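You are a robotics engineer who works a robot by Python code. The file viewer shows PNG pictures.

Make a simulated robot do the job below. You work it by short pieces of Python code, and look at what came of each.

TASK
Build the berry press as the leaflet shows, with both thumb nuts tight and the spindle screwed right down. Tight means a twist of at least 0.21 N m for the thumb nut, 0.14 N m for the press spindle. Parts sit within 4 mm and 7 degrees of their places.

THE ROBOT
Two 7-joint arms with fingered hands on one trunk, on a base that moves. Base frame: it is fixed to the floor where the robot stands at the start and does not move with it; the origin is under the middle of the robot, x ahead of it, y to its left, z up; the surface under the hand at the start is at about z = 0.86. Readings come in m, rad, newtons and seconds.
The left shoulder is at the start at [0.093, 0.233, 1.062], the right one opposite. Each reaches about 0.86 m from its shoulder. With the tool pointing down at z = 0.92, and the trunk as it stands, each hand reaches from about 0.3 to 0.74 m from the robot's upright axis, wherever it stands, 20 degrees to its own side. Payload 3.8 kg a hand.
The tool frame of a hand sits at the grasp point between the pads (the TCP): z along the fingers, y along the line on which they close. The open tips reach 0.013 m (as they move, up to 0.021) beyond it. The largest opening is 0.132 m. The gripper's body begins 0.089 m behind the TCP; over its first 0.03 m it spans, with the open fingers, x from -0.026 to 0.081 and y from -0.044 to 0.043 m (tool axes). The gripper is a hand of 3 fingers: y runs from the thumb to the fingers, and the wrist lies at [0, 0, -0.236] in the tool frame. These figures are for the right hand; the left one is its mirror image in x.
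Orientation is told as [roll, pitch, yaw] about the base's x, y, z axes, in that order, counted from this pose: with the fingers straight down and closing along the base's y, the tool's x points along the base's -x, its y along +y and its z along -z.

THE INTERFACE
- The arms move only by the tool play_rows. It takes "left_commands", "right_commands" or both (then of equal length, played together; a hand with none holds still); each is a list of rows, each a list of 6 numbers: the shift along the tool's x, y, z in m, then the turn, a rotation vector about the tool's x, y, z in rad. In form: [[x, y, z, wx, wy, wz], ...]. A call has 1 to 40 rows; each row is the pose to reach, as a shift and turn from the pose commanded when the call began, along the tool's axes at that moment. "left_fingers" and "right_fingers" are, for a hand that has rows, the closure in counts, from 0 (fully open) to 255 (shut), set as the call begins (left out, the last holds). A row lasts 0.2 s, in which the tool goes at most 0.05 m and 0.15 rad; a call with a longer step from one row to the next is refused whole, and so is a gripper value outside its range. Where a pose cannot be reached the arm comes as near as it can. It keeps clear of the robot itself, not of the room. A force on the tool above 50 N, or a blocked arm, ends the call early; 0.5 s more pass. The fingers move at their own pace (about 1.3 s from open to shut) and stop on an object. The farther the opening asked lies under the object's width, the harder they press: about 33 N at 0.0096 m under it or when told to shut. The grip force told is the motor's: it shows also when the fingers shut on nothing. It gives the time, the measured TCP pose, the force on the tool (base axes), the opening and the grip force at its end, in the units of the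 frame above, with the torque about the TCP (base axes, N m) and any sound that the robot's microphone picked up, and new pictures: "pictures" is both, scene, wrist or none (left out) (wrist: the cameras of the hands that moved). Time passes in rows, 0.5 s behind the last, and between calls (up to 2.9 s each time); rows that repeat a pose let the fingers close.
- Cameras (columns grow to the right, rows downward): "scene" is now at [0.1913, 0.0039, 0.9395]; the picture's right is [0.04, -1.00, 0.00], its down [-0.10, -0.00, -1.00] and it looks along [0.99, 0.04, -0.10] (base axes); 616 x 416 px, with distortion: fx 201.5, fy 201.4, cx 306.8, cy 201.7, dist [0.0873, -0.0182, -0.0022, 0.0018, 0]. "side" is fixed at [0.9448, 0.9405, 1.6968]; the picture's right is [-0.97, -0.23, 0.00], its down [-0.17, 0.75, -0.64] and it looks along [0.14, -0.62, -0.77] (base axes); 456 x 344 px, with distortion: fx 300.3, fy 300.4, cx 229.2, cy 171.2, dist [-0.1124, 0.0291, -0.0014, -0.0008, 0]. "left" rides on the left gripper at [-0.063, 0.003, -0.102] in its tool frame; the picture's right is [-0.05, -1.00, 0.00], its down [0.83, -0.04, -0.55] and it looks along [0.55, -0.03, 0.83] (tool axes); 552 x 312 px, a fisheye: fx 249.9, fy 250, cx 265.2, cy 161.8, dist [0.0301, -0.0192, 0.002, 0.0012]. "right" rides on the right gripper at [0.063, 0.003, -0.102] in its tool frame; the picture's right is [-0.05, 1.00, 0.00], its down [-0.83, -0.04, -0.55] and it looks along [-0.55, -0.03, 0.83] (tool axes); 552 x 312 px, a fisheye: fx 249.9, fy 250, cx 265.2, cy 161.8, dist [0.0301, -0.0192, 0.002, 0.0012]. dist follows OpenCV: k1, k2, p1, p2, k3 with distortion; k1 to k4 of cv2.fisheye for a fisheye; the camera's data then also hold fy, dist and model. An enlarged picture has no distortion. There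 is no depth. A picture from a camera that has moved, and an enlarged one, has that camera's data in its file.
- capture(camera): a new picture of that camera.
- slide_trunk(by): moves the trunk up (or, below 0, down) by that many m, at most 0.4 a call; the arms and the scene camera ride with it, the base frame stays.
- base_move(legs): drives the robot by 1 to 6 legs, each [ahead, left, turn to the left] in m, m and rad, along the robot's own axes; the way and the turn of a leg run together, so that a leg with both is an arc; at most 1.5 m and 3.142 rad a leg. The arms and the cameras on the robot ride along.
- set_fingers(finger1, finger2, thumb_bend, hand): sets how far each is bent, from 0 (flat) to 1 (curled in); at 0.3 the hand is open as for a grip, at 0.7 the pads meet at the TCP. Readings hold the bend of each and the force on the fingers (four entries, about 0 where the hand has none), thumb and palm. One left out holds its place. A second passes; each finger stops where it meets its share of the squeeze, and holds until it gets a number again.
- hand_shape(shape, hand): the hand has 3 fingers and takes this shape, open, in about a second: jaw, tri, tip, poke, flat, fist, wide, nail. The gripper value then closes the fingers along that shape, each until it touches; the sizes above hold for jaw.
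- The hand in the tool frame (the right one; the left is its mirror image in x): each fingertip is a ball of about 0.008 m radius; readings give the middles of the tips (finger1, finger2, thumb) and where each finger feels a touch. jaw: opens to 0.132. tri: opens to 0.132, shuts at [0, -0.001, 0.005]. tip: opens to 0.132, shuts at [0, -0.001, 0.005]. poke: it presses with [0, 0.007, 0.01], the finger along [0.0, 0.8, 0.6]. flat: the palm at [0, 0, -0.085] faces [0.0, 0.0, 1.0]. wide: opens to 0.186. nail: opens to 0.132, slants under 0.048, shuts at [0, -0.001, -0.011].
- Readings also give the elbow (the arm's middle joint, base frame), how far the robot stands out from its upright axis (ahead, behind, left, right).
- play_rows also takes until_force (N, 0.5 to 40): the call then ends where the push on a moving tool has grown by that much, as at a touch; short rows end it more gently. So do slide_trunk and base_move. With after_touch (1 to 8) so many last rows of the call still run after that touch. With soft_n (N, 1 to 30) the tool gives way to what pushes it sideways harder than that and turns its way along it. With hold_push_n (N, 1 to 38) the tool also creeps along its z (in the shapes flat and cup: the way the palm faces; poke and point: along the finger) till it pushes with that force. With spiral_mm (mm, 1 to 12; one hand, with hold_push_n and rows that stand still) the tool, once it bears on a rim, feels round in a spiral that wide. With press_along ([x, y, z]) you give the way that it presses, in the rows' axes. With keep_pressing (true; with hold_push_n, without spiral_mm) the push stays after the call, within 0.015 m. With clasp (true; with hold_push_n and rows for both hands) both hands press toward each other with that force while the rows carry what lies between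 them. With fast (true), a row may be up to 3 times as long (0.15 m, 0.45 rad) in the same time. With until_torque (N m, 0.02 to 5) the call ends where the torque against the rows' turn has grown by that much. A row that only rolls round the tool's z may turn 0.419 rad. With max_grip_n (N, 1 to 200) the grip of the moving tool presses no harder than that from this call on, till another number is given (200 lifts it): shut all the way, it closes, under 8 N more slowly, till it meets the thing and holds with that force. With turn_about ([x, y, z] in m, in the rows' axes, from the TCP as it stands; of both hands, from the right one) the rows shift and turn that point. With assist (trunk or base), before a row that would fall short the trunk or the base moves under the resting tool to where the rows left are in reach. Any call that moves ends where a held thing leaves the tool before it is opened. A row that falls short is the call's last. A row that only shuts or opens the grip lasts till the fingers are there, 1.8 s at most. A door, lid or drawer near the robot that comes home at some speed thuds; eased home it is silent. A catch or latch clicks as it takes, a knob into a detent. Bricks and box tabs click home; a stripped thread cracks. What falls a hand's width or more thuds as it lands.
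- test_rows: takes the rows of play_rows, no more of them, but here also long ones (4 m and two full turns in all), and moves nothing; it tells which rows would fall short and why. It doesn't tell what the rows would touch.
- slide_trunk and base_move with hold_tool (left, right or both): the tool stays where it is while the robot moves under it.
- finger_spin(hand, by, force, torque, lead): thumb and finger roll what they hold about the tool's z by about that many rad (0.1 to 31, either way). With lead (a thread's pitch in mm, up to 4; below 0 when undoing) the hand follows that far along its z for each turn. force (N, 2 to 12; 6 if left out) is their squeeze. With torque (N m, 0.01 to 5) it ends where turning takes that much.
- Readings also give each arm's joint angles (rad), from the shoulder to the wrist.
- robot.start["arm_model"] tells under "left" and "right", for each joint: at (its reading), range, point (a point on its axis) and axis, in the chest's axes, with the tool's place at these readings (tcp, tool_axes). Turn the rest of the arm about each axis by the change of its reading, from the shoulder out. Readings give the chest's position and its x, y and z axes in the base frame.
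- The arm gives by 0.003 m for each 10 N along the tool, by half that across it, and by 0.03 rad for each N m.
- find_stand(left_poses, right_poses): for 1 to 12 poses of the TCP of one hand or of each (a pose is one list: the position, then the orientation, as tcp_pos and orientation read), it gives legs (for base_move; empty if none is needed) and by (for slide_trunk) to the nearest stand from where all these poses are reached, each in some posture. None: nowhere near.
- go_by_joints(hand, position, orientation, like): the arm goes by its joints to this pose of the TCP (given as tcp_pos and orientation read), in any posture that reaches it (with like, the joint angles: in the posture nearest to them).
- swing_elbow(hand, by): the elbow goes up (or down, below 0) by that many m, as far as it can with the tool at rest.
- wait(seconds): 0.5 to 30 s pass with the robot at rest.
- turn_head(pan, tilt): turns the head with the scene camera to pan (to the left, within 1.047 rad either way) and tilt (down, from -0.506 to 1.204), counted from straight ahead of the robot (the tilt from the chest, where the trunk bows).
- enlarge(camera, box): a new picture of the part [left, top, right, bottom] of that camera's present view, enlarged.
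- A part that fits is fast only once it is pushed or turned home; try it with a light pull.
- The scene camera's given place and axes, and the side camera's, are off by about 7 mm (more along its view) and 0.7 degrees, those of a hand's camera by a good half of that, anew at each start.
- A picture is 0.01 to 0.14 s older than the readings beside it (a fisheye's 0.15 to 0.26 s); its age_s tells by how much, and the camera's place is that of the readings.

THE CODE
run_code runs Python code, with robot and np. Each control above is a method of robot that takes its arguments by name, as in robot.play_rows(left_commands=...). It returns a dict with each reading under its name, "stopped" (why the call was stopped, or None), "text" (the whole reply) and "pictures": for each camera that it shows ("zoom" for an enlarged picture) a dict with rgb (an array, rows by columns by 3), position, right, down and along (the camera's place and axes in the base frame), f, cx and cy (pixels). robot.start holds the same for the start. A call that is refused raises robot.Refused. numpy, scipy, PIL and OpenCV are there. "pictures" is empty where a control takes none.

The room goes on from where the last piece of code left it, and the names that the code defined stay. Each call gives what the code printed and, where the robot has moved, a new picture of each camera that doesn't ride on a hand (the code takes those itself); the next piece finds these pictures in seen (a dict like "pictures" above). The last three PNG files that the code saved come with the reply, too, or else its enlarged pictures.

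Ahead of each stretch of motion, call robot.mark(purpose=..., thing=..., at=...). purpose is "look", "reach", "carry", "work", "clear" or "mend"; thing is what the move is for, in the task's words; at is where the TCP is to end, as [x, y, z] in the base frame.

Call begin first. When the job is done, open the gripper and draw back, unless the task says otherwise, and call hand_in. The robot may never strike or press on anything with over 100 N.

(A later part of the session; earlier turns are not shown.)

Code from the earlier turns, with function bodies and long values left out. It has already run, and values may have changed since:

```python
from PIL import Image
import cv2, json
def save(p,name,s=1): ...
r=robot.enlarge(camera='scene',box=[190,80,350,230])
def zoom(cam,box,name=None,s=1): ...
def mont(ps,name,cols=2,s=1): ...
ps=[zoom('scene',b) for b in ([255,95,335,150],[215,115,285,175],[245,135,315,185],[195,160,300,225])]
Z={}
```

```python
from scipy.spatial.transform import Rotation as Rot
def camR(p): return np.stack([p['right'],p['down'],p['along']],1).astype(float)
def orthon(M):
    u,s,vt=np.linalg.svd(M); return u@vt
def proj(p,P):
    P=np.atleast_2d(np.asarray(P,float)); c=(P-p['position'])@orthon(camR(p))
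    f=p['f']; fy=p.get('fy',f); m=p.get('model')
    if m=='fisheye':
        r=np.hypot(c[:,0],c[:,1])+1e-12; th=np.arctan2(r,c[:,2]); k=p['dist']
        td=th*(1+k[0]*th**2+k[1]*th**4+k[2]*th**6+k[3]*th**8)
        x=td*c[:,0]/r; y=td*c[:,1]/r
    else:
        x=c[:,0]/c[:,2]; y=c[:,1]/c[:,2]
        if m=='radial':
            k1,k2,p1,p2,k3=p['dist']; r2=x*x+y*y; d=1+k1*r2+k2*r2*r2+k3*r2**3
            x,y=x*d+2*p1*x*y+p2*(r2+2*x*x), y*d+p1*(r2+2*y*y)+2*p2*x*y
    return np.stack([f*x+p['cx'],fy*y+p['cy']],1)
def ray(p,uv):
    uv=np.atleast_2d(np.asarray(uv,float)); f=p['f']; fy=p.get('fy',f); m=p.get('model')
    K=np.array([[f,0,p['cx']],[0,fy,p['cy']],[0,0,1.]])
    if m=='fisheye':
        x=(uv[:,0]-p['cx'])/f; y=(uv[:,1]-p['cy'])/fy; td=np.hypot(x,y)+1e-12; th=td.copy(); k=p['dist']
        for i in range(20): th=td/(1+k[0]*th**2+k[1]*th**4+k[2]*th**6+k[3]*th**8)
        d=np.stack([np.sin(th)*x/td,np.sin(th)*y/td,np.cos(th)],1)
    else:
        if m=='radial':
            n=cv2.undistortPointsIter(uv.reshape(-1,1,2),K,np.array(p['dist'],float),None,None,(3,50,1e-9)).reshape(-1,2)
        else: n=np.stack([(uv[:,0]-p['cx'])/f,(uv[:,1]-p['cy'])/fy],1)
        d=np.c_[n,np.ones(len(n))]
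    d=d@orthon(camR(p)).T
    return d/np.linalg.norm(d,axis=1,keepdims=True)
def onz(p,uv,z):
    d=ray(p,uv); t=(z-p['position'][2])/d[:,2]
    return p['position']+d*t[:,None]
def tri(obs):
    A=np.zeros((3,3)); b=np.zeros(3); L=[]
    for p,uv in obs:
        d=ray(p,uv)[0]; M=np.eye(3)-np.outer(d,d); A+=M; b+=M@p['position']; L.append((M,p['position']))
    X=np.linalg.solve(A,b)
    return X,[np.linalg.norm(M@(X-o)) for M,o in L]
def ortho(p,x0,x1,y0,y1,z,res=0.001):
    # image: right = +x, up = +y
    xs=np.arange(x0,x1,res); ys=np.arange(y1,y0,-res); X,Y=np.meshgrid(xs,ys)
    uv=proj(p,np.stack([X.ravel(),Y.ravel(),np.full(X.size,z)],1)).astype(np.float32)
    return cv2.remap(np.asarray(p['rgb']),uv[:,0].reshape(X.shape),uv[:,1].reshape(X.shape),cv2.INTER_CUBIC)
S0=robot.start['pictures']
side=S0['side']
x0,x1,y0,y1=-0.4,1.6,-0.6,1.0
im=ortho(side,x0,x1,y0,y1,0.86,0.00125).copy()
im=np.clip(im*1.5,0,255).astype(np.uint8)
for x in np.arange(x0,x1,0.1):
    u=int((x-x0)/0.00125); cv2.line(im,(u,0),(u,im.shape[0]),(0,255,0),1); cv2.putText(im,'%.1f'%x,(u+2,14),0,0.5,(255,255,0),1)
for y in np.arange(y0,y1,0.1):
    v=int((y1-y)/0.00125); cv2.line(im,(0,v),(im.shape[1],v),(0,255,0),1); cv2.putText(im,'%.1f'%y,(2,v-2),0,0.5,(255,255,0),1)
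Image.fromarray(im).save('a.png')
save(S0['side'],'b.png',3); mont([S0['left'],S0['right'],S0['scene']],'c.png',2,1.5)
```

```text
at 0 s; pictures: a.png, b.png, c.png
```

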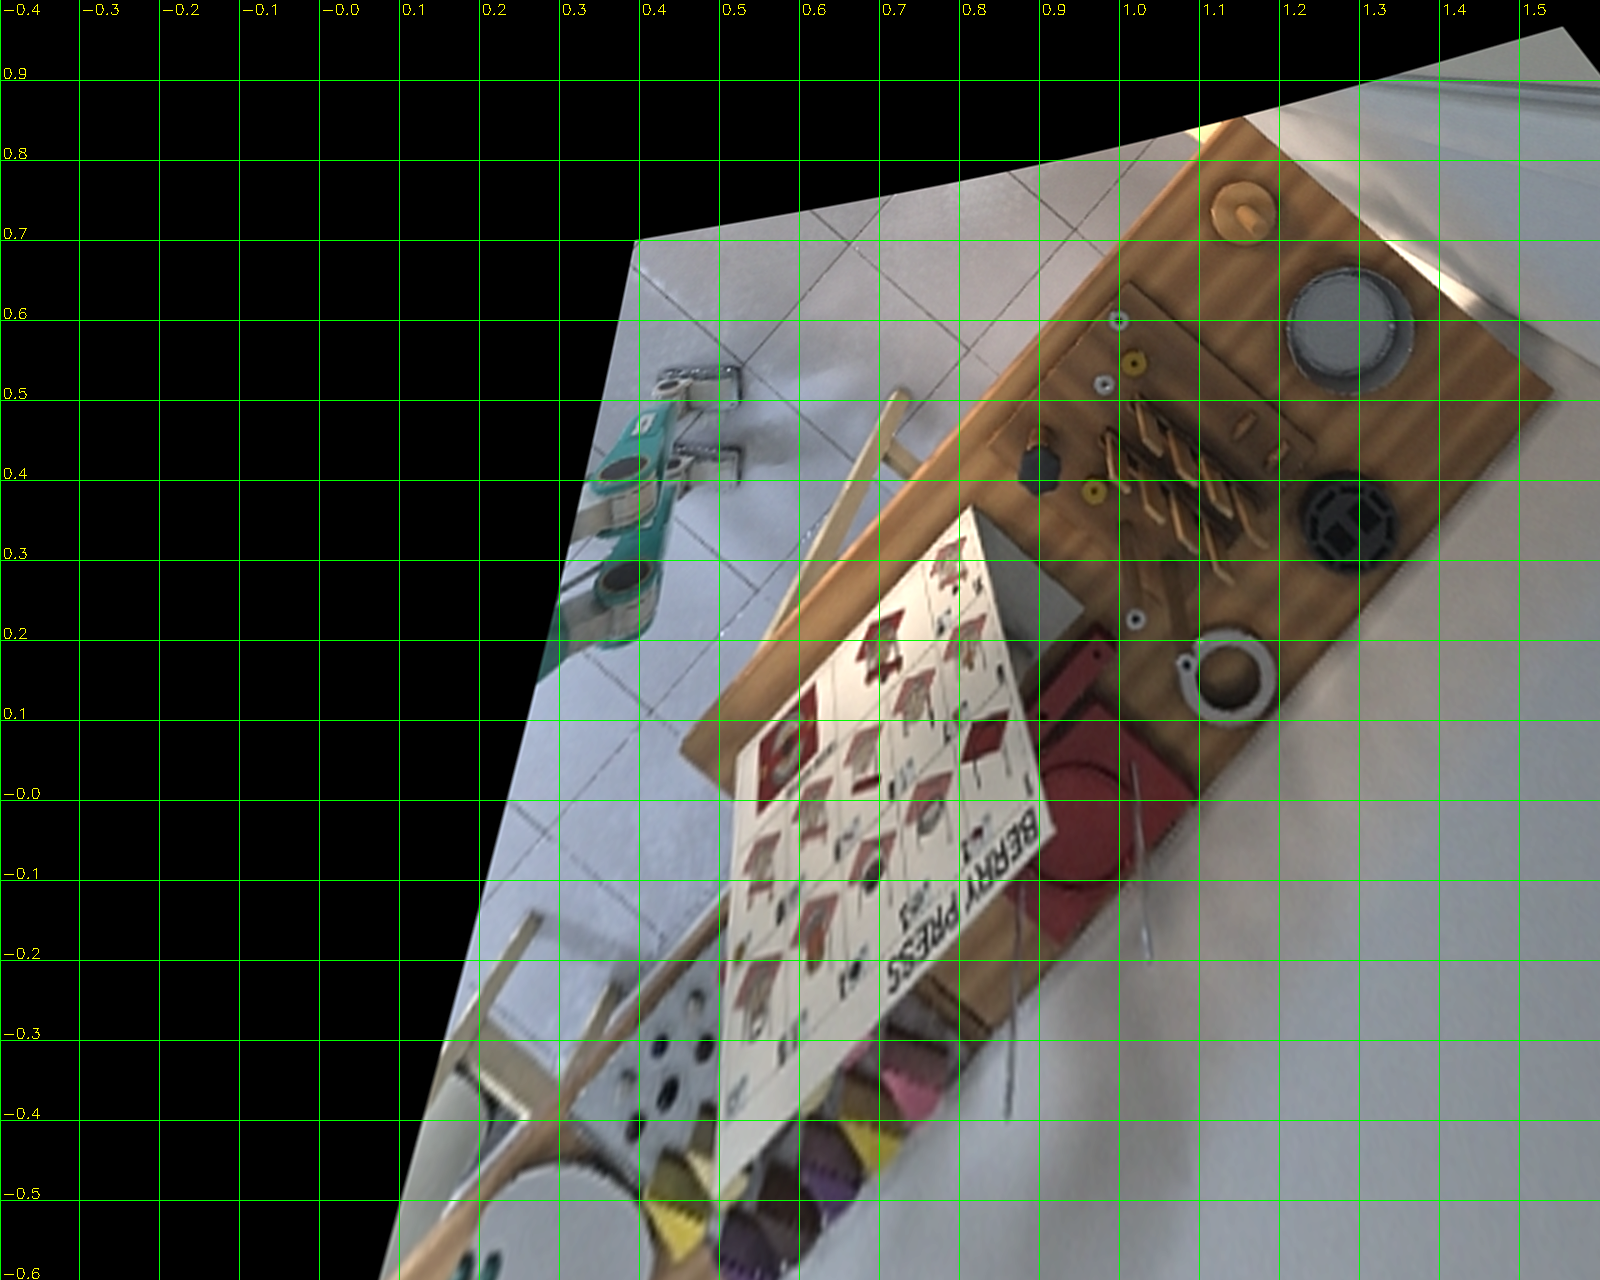

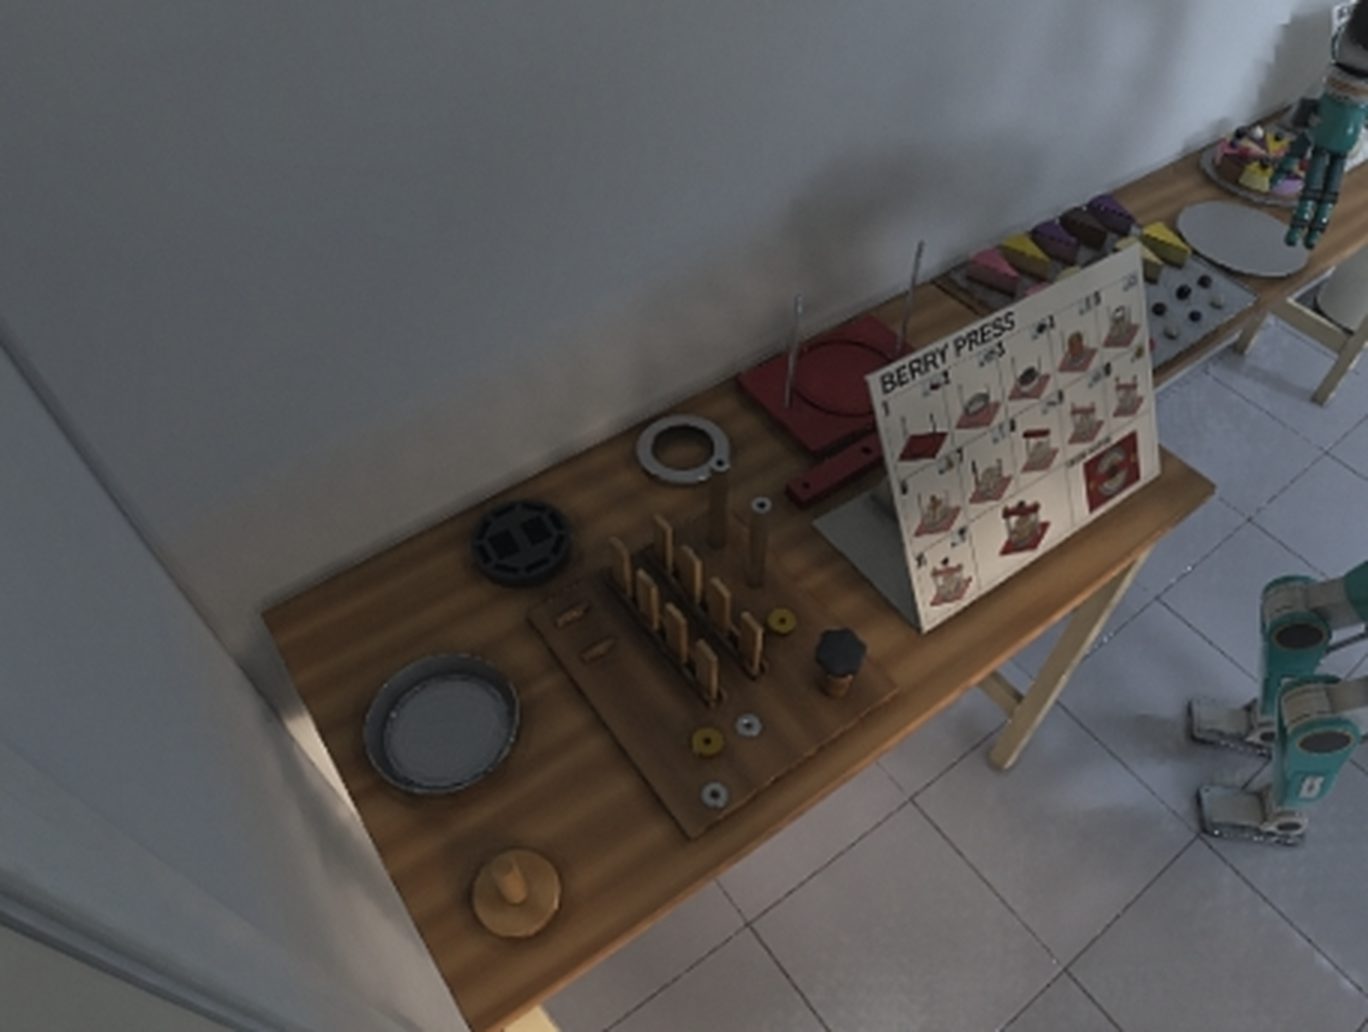

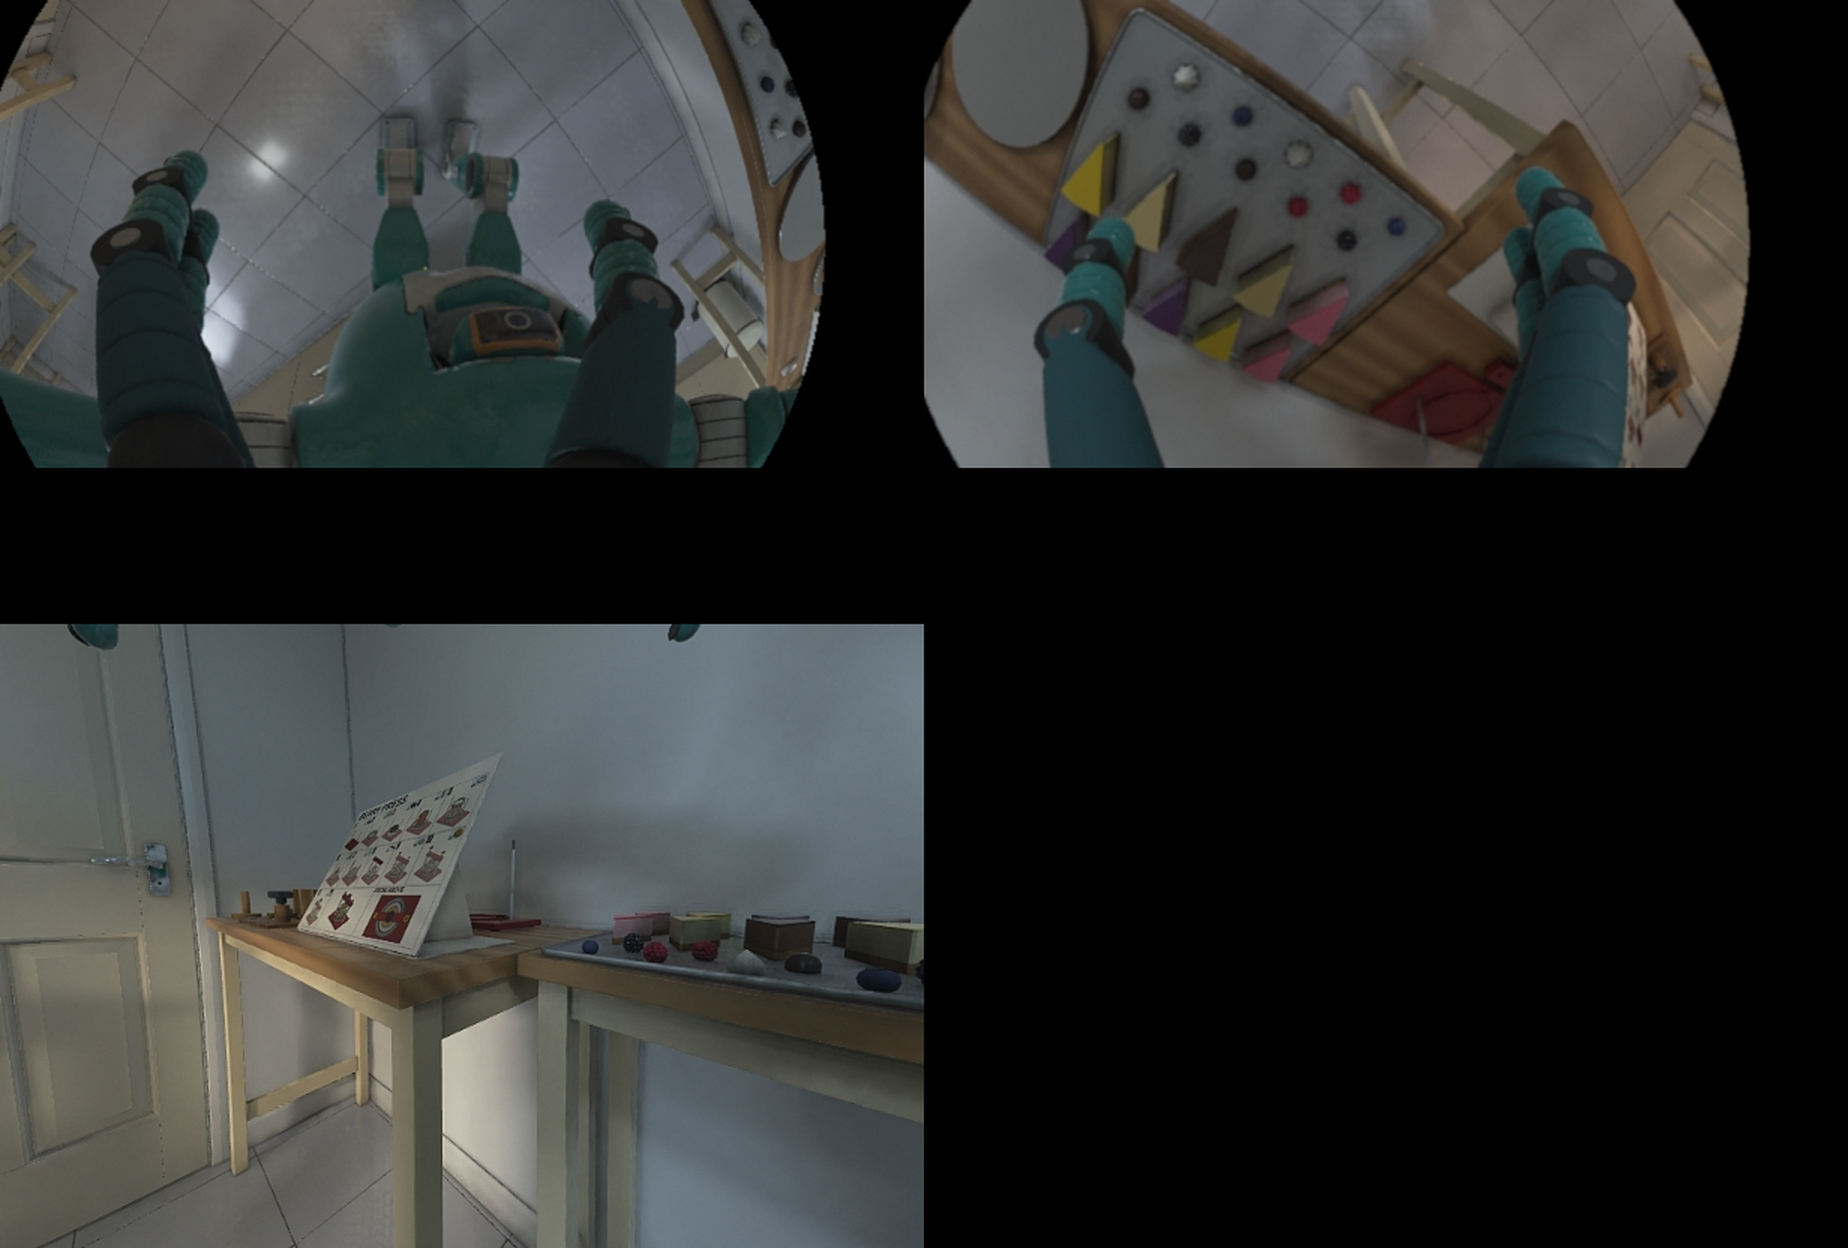

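```python
def grid(p,name=None,s=2,step=50,gain=1.4):
    im=np.clip(np.asarray(p['rgb']).astype(float)*gain,0,255).astype(np.uint8)
    im=cv2.resize(im,None,fx=s,fy=s,interpolation=cv2.INTER_CUBIC)
    H,W=p['rgb'].shape[:2]
    for x in range(0,W,step):
        X=int((x+.5)*s-.5); cv2.putText(im,str(x),(X+2,12),0,0.4,(255,255,0),1)
        for y in range(0,H,step):
            Y=int((y+.5)*s-.5); cv2.drawMarker(im,(X,Y),(0,255,0),cv2.MARKER_CROSS,7,1)
    for y in range(step,H,step): cv2.putText(im,str(y),(2,int((y+.5)*s)-3),0,0.4,(255,255,0),1)
    if name: Image.fromarray(im).save(name)
    return {'rgb':im}
A1=zoom('side',[280,75,410,215]); A2=zoom('scene',[130,75,370,275])
grid(A1,'a.png',3); grid(A2,'b.png',2.5)
```

```text
at 0 s; pictures: a.png, b.png
```

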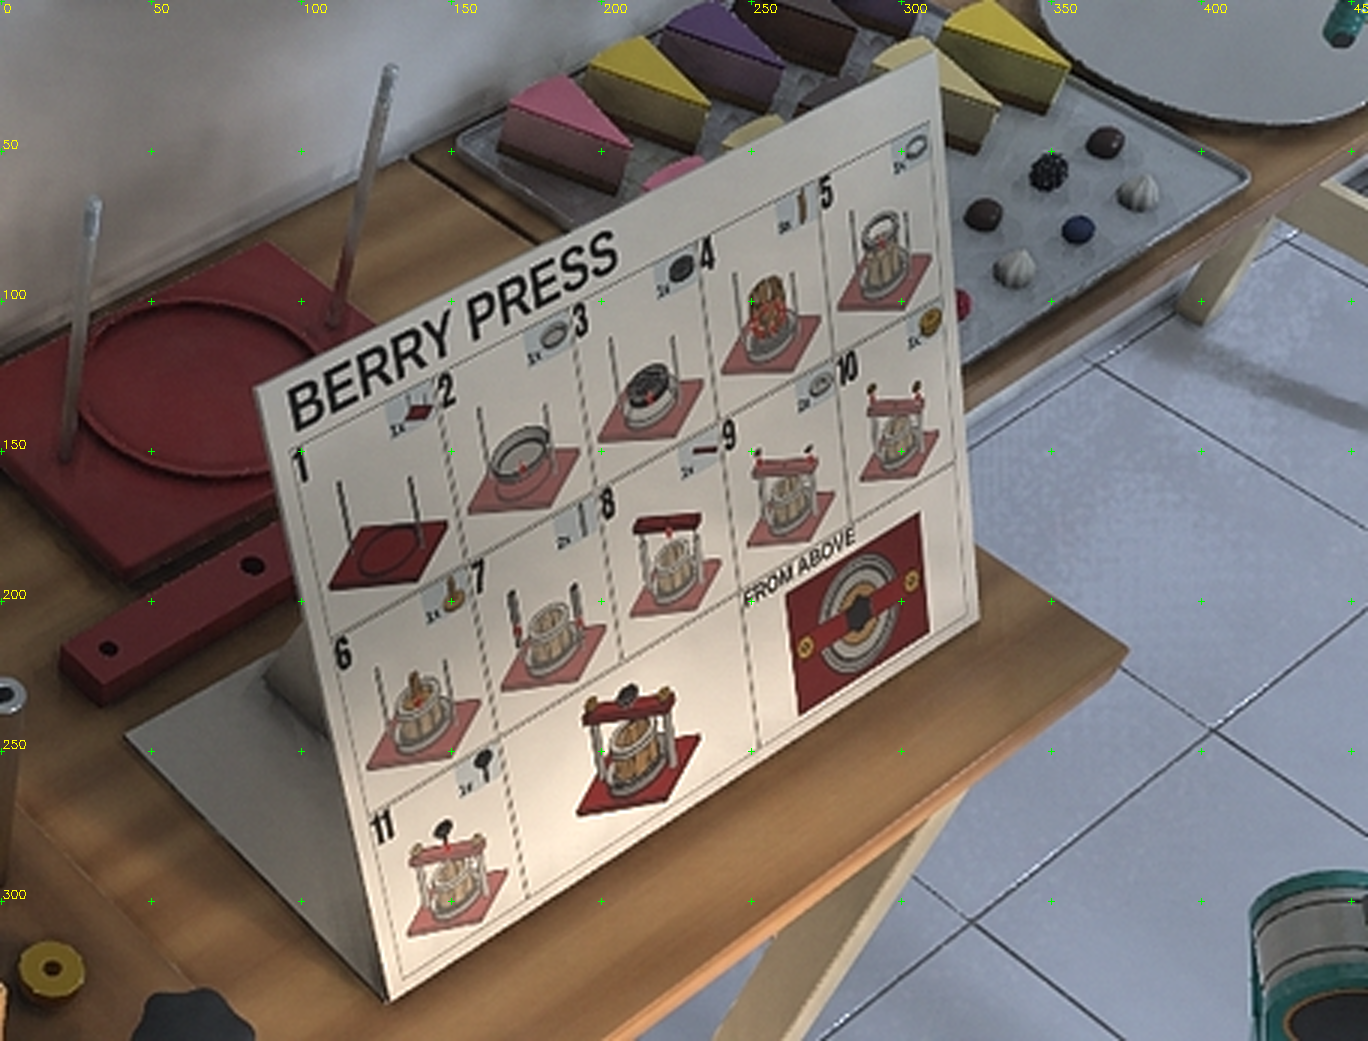

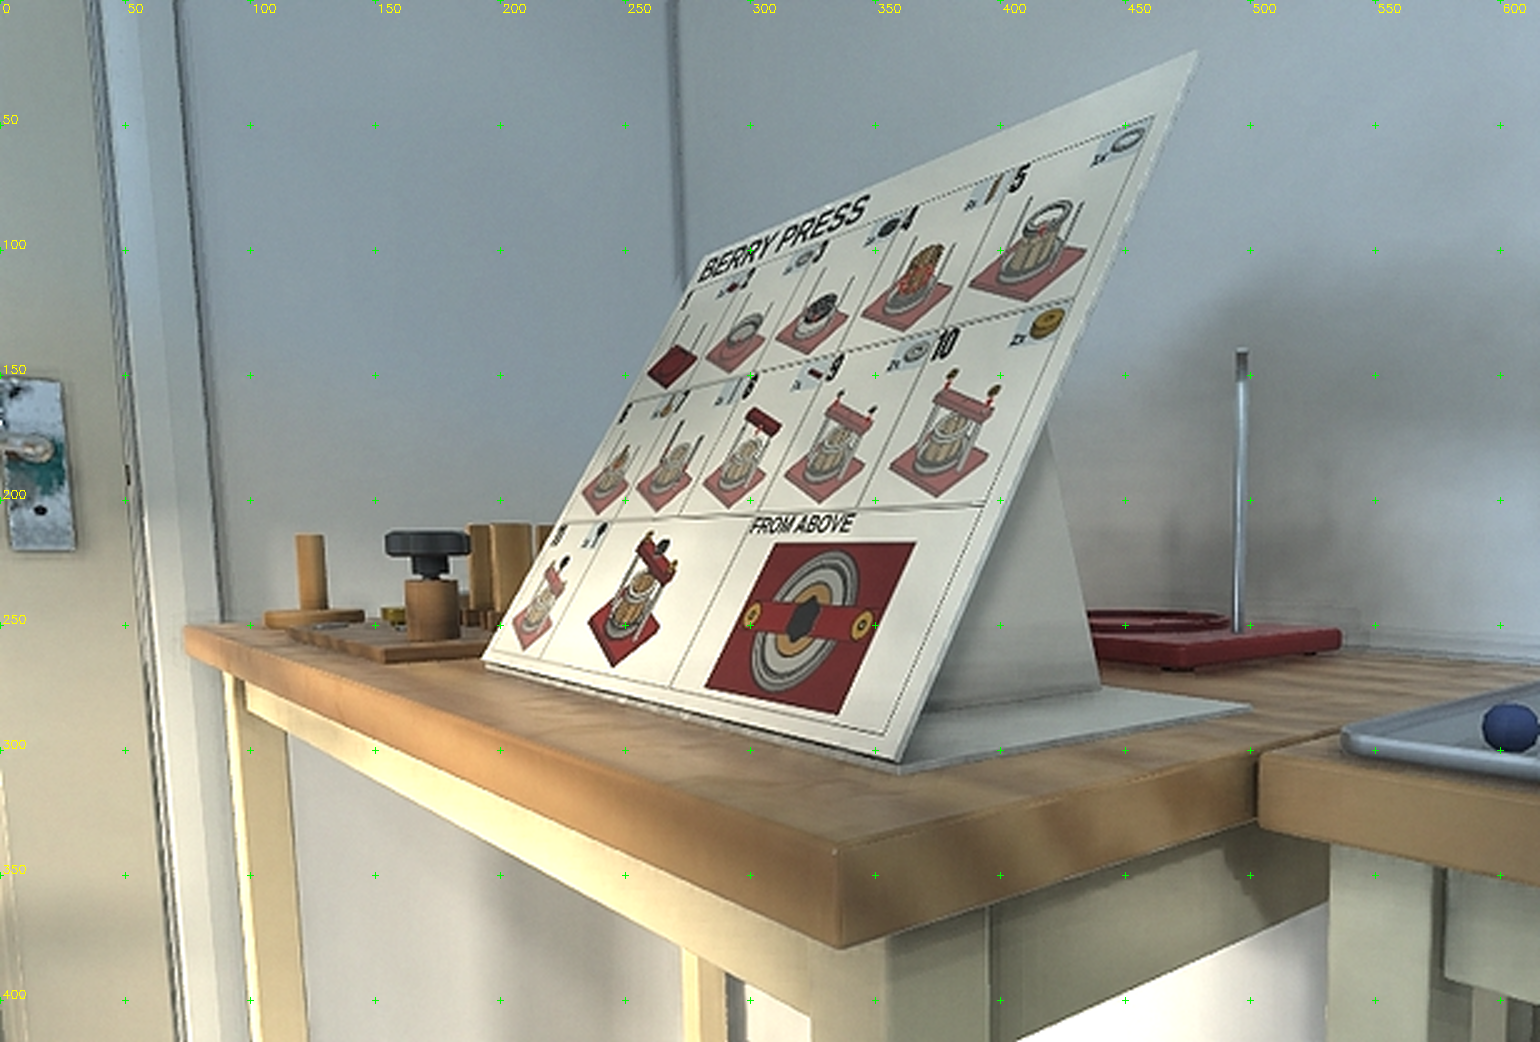

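```python
def px(X,Y,s): return [(X+.5)/s-.5,(Y+.5)/s-.5]
pts={'lf_TR':((936,51),(1197,51)),'lf_TL':((256,387),(701,252)),'lf_BL':((391,1000),(483,660)),'lf_BR':((979,619),(901,761)),
'tab_FR':((1129,650),(836,850)),'rodR_top':((391,67),(1242,348)),'rodR_bot':((333,322),(1238,632)),'base_BR':((268,243),(1341,630))}
T={}
for k,(a,b) in pts.items():
    X,e=tri([(A1,px(*a,3)),(A2,px(*b,2.5))]); T[k]=X; print(k,X.round(4),np.round(e,4))
for k,uv in dict(FR=(1215,487),BL=(263,612),F2=(500,1020),F3=(760,845),L2=(470,1025),B2=(935,283)).items():
    print(k,onz(side,px(*uv,3),0.86).round(3))
```

```text
lf_TR [ 0.6358 -0.0332  1.1316] [0.0025 0.0025]
lf_TL [0.9242 0.2725 1.134 ] [0.0056 0.0056]
lf_BL [0.8154 0.373  0.873 ] [0.0049 0.0049]
lf_BR [0.5267 0.0676 0.8718] [0.0023 0.0023]
tab_FR [0.4499 0.0687 0.8656] [0.0008 0.0008]
rodR_top [ 0.8762 -0.0818  1.0598] [0.0052 0.0052]
rodR_bot [ 0.8765 -0.0827  0.886 ] [0.0037 0.0037]
base_BR [ 0.9205 -0.156   0.8828] [0.0055 0.0055]
FR [[0.45  0.064 0.86 ]]
BL [[1.54  0.511 0.86 ]]
F2 [[1.132 0.841 0.86 ]]
F3 [[0.946 0.64  0.86 ]]
L2 [[1.155 0.851 0.86 ]]
B2 [[ 0.832 -0.285  0.86 ]]
at 0 s; pictures: none, as the robot has not moved
```

```python
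import time
# leaflet plane homography from side zoom A1 corners
def norm_xy(p,uv):
    uv=np.asarray(uv,float); return np.stack([(uv[:,0]-p['cx'])/p['f'],(uv[:,1]-p['cy'])/p['f']],1)
W,H=420,297
def leafH(p,c,s):
    n=norm_xy(p,[px(*q,s) for q in c])
    return cv2.getPerspectiveTransform(np.float32([[0,0],[W,0],[W,H],[0,H]]),np.float32(n))
Hs=leafH(A1,[(256,387),(936,51),(979,619),(391,1000)],3)
Hc=leafH(A2,[(701,252),(1197,51),(901,761),(483,660)],2.5)
def leaf(cam,Hm,x0,y0,x1,y1,sc=8):
    P=S0[cam]
    c=cv2.perspectiveTransform(np.float32([[[x0,y0],[x1,y0],[x1,y1],[x0,y1]]]),Hm)[0]
    uv=proj(P,P['position']+np.c_[c,np.ones(4)]@orthon(camR(P)).T)
    b=[int(uv[:,0].min()-1),int(uv[:,1].min()-1),int(uv[:,0].max()+2),int(uv[:,1].max()+2)]
    z=zoom(cam,b)
    K=np.array([[z['f'],0,z['cx']],[0,z['f'],z['cy']],[0,0,1]])
    M=K@Hm@np.array([[1/sc,0,x0],[0,1/sc,y0],[0,0,1]])
    im=cv2.warpPerspective(z['rgb'],M,(int((x1-x0)*sc),int((y1-y0)*sc)),flags=cv2.INTER_CUBIC|cv2.WARP_INVERSE_MAP)
    return {'rgb':np.clip(im*1.7,0,255).astype(np.uint8)}
ps=[leaf(c,Hm,10+80*k,35,90+80*k,120,7) for c,Hm in (('side',Hs),('scene',Hc)) for k in (2,3,4)]
mont(ps,'a.png',3)
ps=[leaf('scene',Hc,250,200,410,290,6),leaf('side',Hs,110,200,230,290,6)]
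mont(ps,'b.png',2)
```

```text
at 0 s; pictures: a.png, b.png
```

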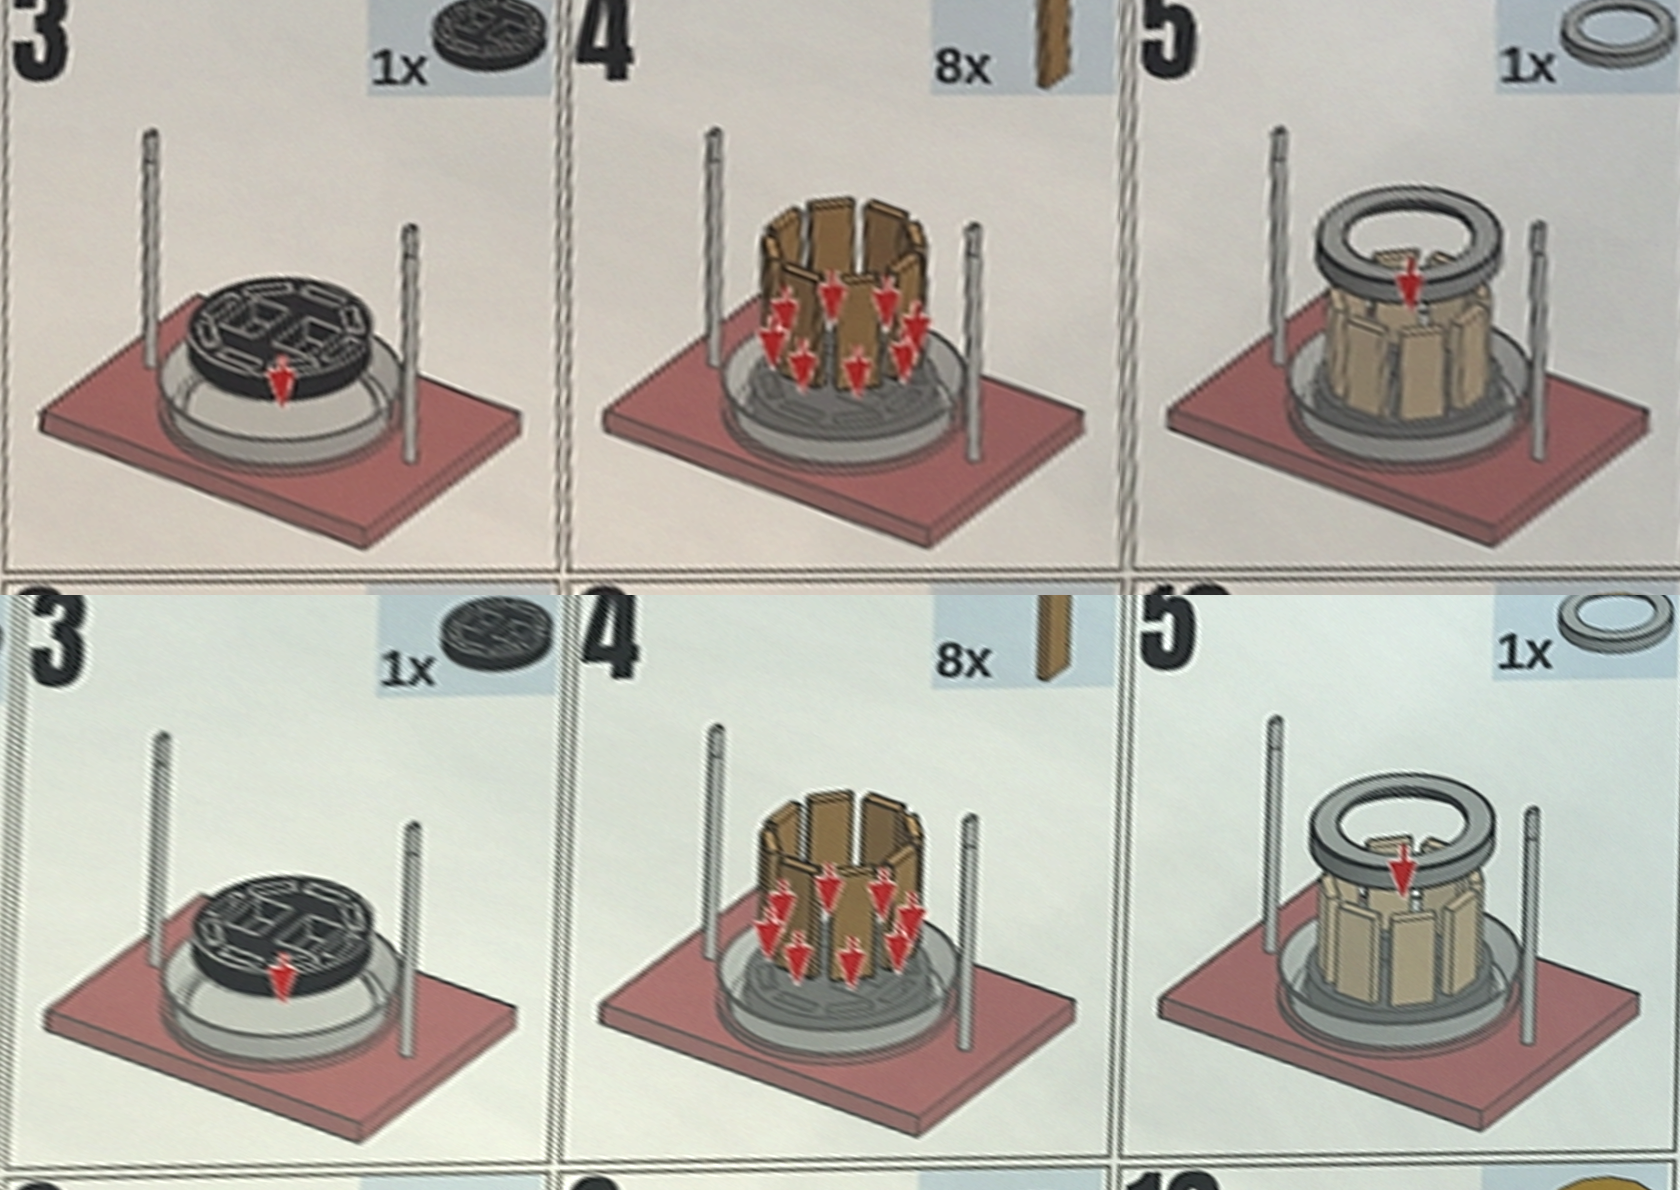

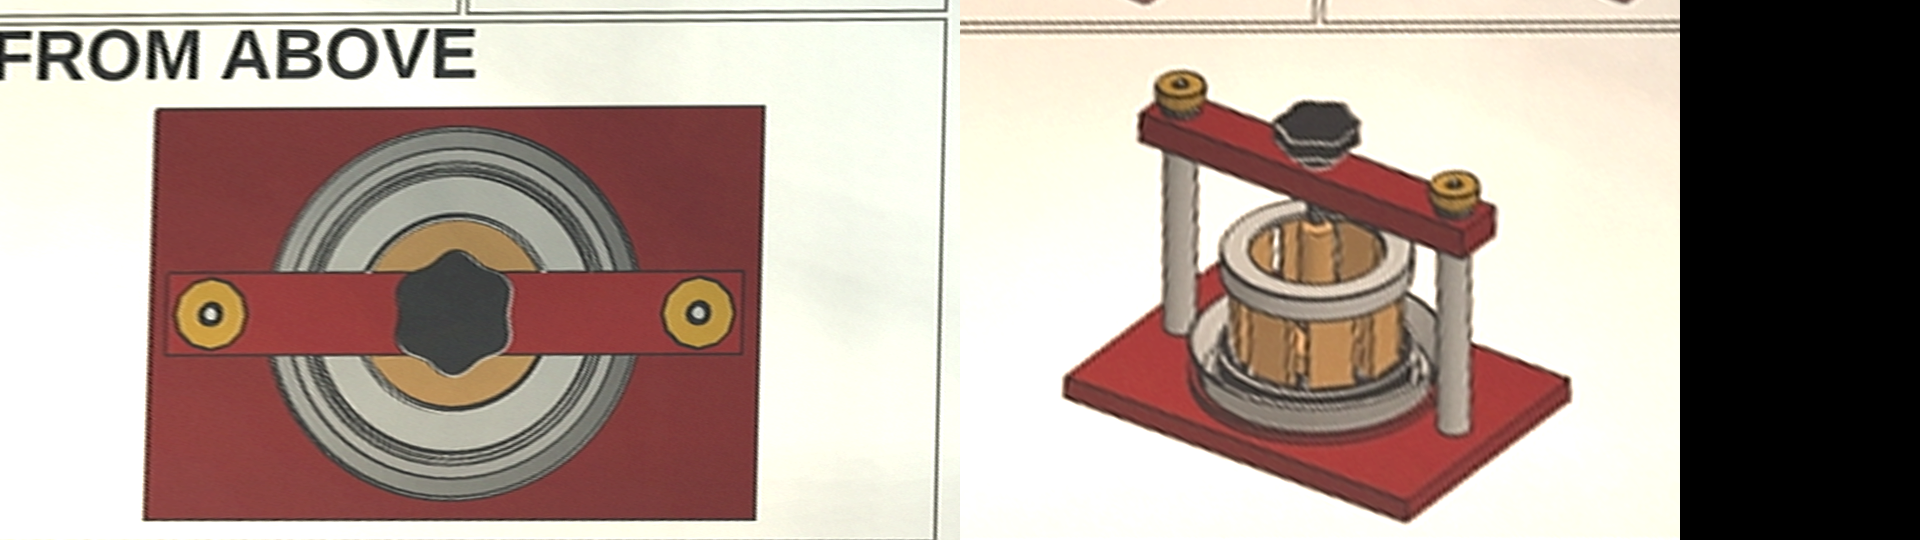

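```python
O=np.array([0.45,0.064,0]); TH=np.arctan2(0.851-0.064,1.155-0.45)-np.pi/2; print(np.degrees(TH))
U=np.array([np.cos(TH),np.sin(TH),0]); V=np.array([-np.sin(TH),np.cos(TH),0]); EZ=np.array([0,0,1.])
RT=np.stack([U,V,EZ],1)
def t2w(p): return O+np.asarray(p,float)@RT.T
def w2t(p): return (np.asarray(p,float)-O)@RT
np.set_printoptions(precision=4,suppress=True,linewidth=160)
for k in T: print(k,w2t(T[k]))
def orthoT(p,u0,u1,v0,v1,z,res=0.0005,gain=1.5,gridstep=0.02):
    # image: up = +u, left = +v (as the robot facing the table)
    us=np.arange(u1,u0,-res); vs=np.arange(v1,v0,-res); Vv,Uu=np.meshgrid(vs,us)
    uv=proj(p,t2w(np.stack([Uu.ravel(),Vv.ravel(),np.full(Uu.size,z)],1))).astype(np.float32)
    im=cv2.remap(np.asarray(p['rgb']),uv[:,0].reshape(Uu.shape),uv[:,1].reshape(Uu.shape),cv2.INTER_CUBIC)
    im=np.clip(im.astype(float)*gain,0,255).astype(np.uint8)
    if gridstep:
        for v in np.arange(np.ceil(v0/gridstep)*gridstep,v1,gridstep):
            X=int(round((v1-v)/res)); cv2.putText(im,'%.2f'%v,(X-14,12),0,0.38,(255,255,0),1)
            for u in np.arange(np.ceil(u0/gridstep)*gridstep,u1,gridstep):
                cv2.drawMarker(im,(X,int(round((u1-u)/res))),(0,255,0),cv2.MARKER_CROSS,5,1)
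        for u in np.arange(np.ceil(u0/gridstep)*gridstep,u1,gridstep):
            cv2.putText(im,'%.2f'%u,(0,int(round((u1-u)/res))+4),0,0.38,(255,255,0),1)
    return {'rgb':im}
def zoomat(cam,P,rad,ref=None):
    # enlarge around world point P with world radius rad
    ref=ref or robot.capture(camera=cam)['pictures'][cam]
    c=proj(ref,P)[0]; d=np.linalg.norm(np.asarray(P)-ref['position']); r=ref['f']*rad/d
    Hh,Ww=ref['rgb'].shape[:2]; rx=r*Ww/Hh
    b=[max(0,c[0]-rx),max(0,c[1]-r),min(Ww,c[0]+rx),min(Hh,c[1]+r)]
    return zoom(cam,[int(round(x)) for x in b])
B=zoomat('side',t2w([0.42,0.27,0.92]),0.17,side)
save(orthoT(B,0.24,0.56,0.1,0.62,0.882,0.0004),'a.png')
B2=zoomat('side',t2w([0.22,0.68,0.88]),0.2,side)
save(orthoT(B2,0.02,0.42,0.5,0.88,0.87,0.0004),'b.png')
B3=zoomat('side',t2w([0.25,0.9,0.88]),0.26,side)
save(orthoT(B3,0.0,0.55,0.68,1.1,0.885,0.0005),'c.png')
```

```text
-41.85420107637923
lf_TR [0.2032 0.0515 1.1316]
lf_TL [0.2141 0.4717 1.134 ]
lf_BL [0.066 0.474 0.873]
lf_BR [0.0547 0.0539 0.8718]
tab_FR [-0.0033  0.0034  0.8656]
rodR_top [0.4148 0.1758 1.0598]
rodR_bot [0.4156 0.1753 0.886 ]
base_BR [0.4972 0.1501 0.8828]
at 0 s; pictures: a.png, b.png, c.png
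```

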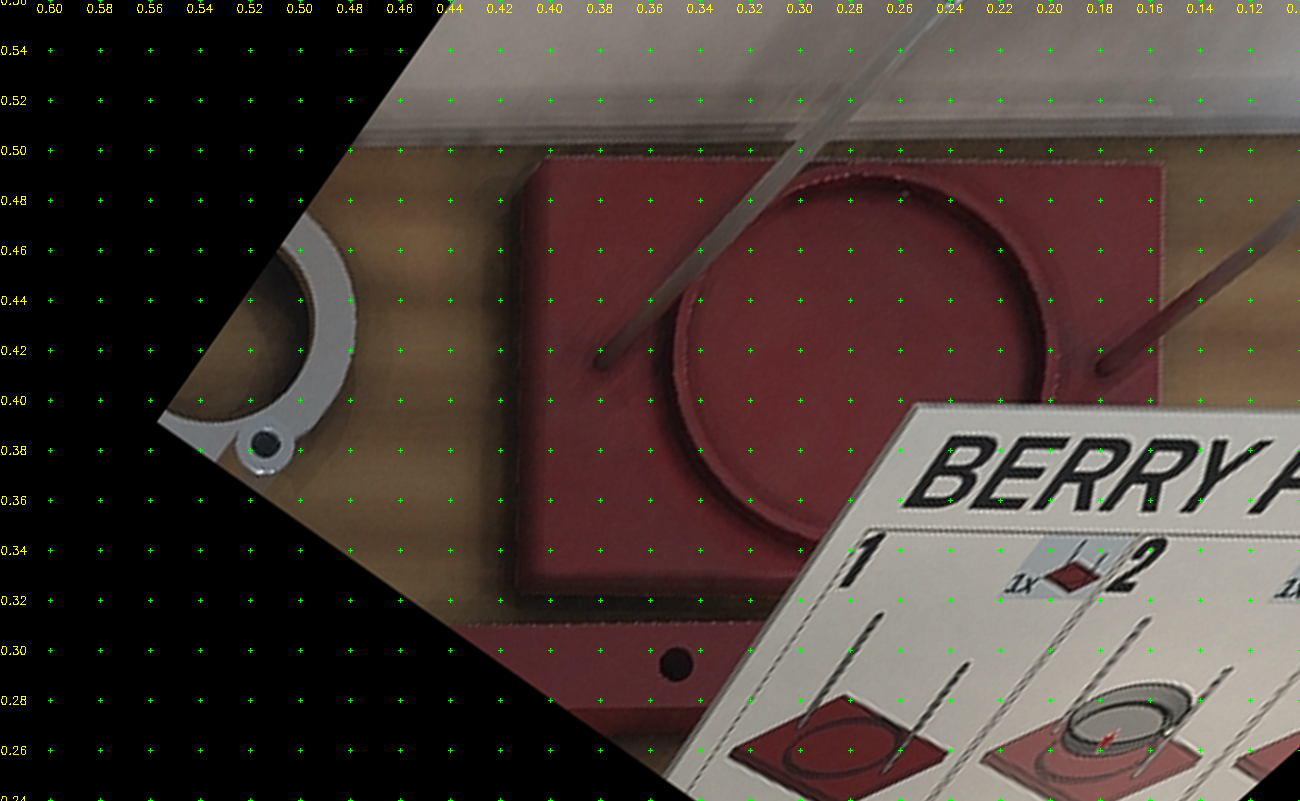

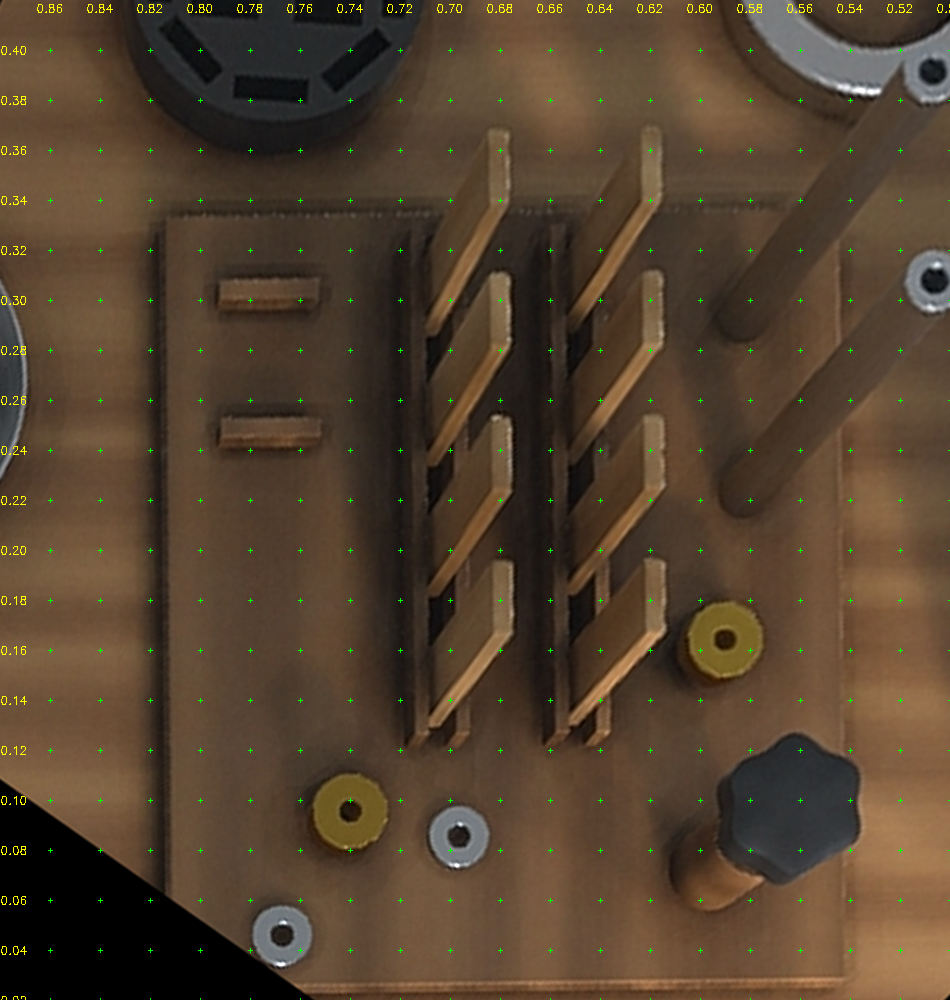

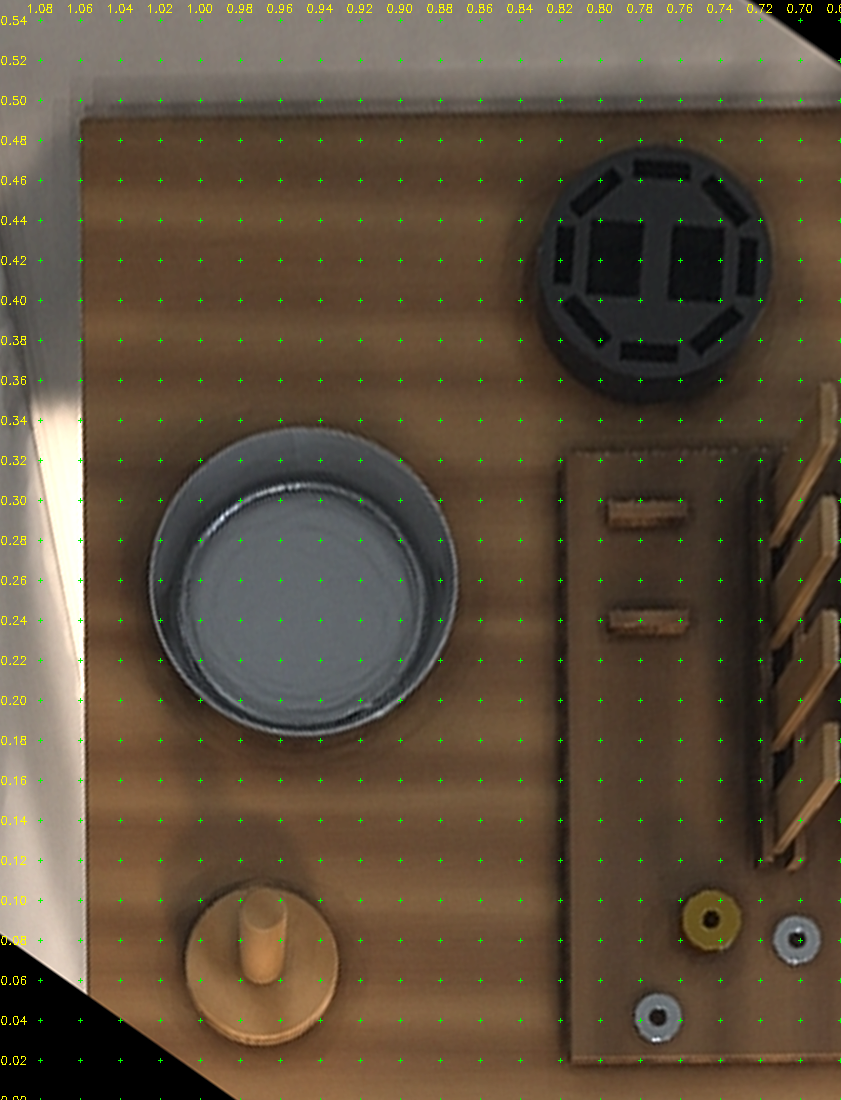

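```python
robot.mark(purpose='reach',thing='juice pan of the berry press',at=[0.4215,-0.2012,1.24])
r=robot.slide_trunk(by=0.13); print(r['text'])
```

```text
time: 2.2
left_tcp_pos: [0.3544, 0.1202, 1.1948]
left_orientation: [-0.003, 0.004, 0.001]
left_force: [0.1, -0.1, 0.1]
left_ft_torque: [0.01, 0.01, 0.0]
left_finger_gap: 0.1319
left_gripper_force: 0.1
left_shape: jaw
left_bend: [0.3, 0.3, 0.3]
left_finger forces: [0.0, 0.0, 0.0, 0.1, 0.1, 0.1]
left_fingertips: [[-0.012, 0.0742, 0.005], [0.0127, 0.0744, 0.0042], [0.0, -0.0751, 0.0034]]
left_joint angles: [1.785, 0.941, -0.813, 1.868, -1.134, 2.009, -0.096]
left_elbow: [0.3004, 0.3776, 1.2921]
right_tcp_pos: [0.4237, -0.2006, 1.2343]
right_orientation: [0.002, 0.004, 0.0]
right_force: [0.6, -0.4, 0.5]
right_ft_torque: [-0.04, 0.01, -0.03]
right_finger_gap: 0.132
right_gripper_force: 0.0
right_shape: jaw
right_bend: [0.3, 0.3, 0.3]
right_finger forces: [0.0, 0.1, 0.0, 0.0, 0.0, 0.0]
right_fingertips: [[0.0118, 0.0746, 0.0057], [-0.0113, 0.0739, 0.0046], [0.0002, -0.0751, 0.0041]]
right_joint angles: [1.946, 1.114, -1.065, 1.564, 1.993, -2.007, -0.55]
right_elbow: [0.2612, -0.4153, 1.3358]
trunk travel left (down, up): [-0.48, 0.002]
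robot x, y, heading: [0.0012, 0.0015, -0.0]
stands out: [0.476, 0.28, 0.451, 0.483]
chest position: [-0.0146, 0.0006, 1.1832]
chest axes: [[0.9917, 0.0, -0.1287], [0.0, 1.0, 0.0], [0.1287, 0.0, 0.9917]]
head pan, tilt: [0.04, 0.096]
at 2 s; pictures: scene, side
```

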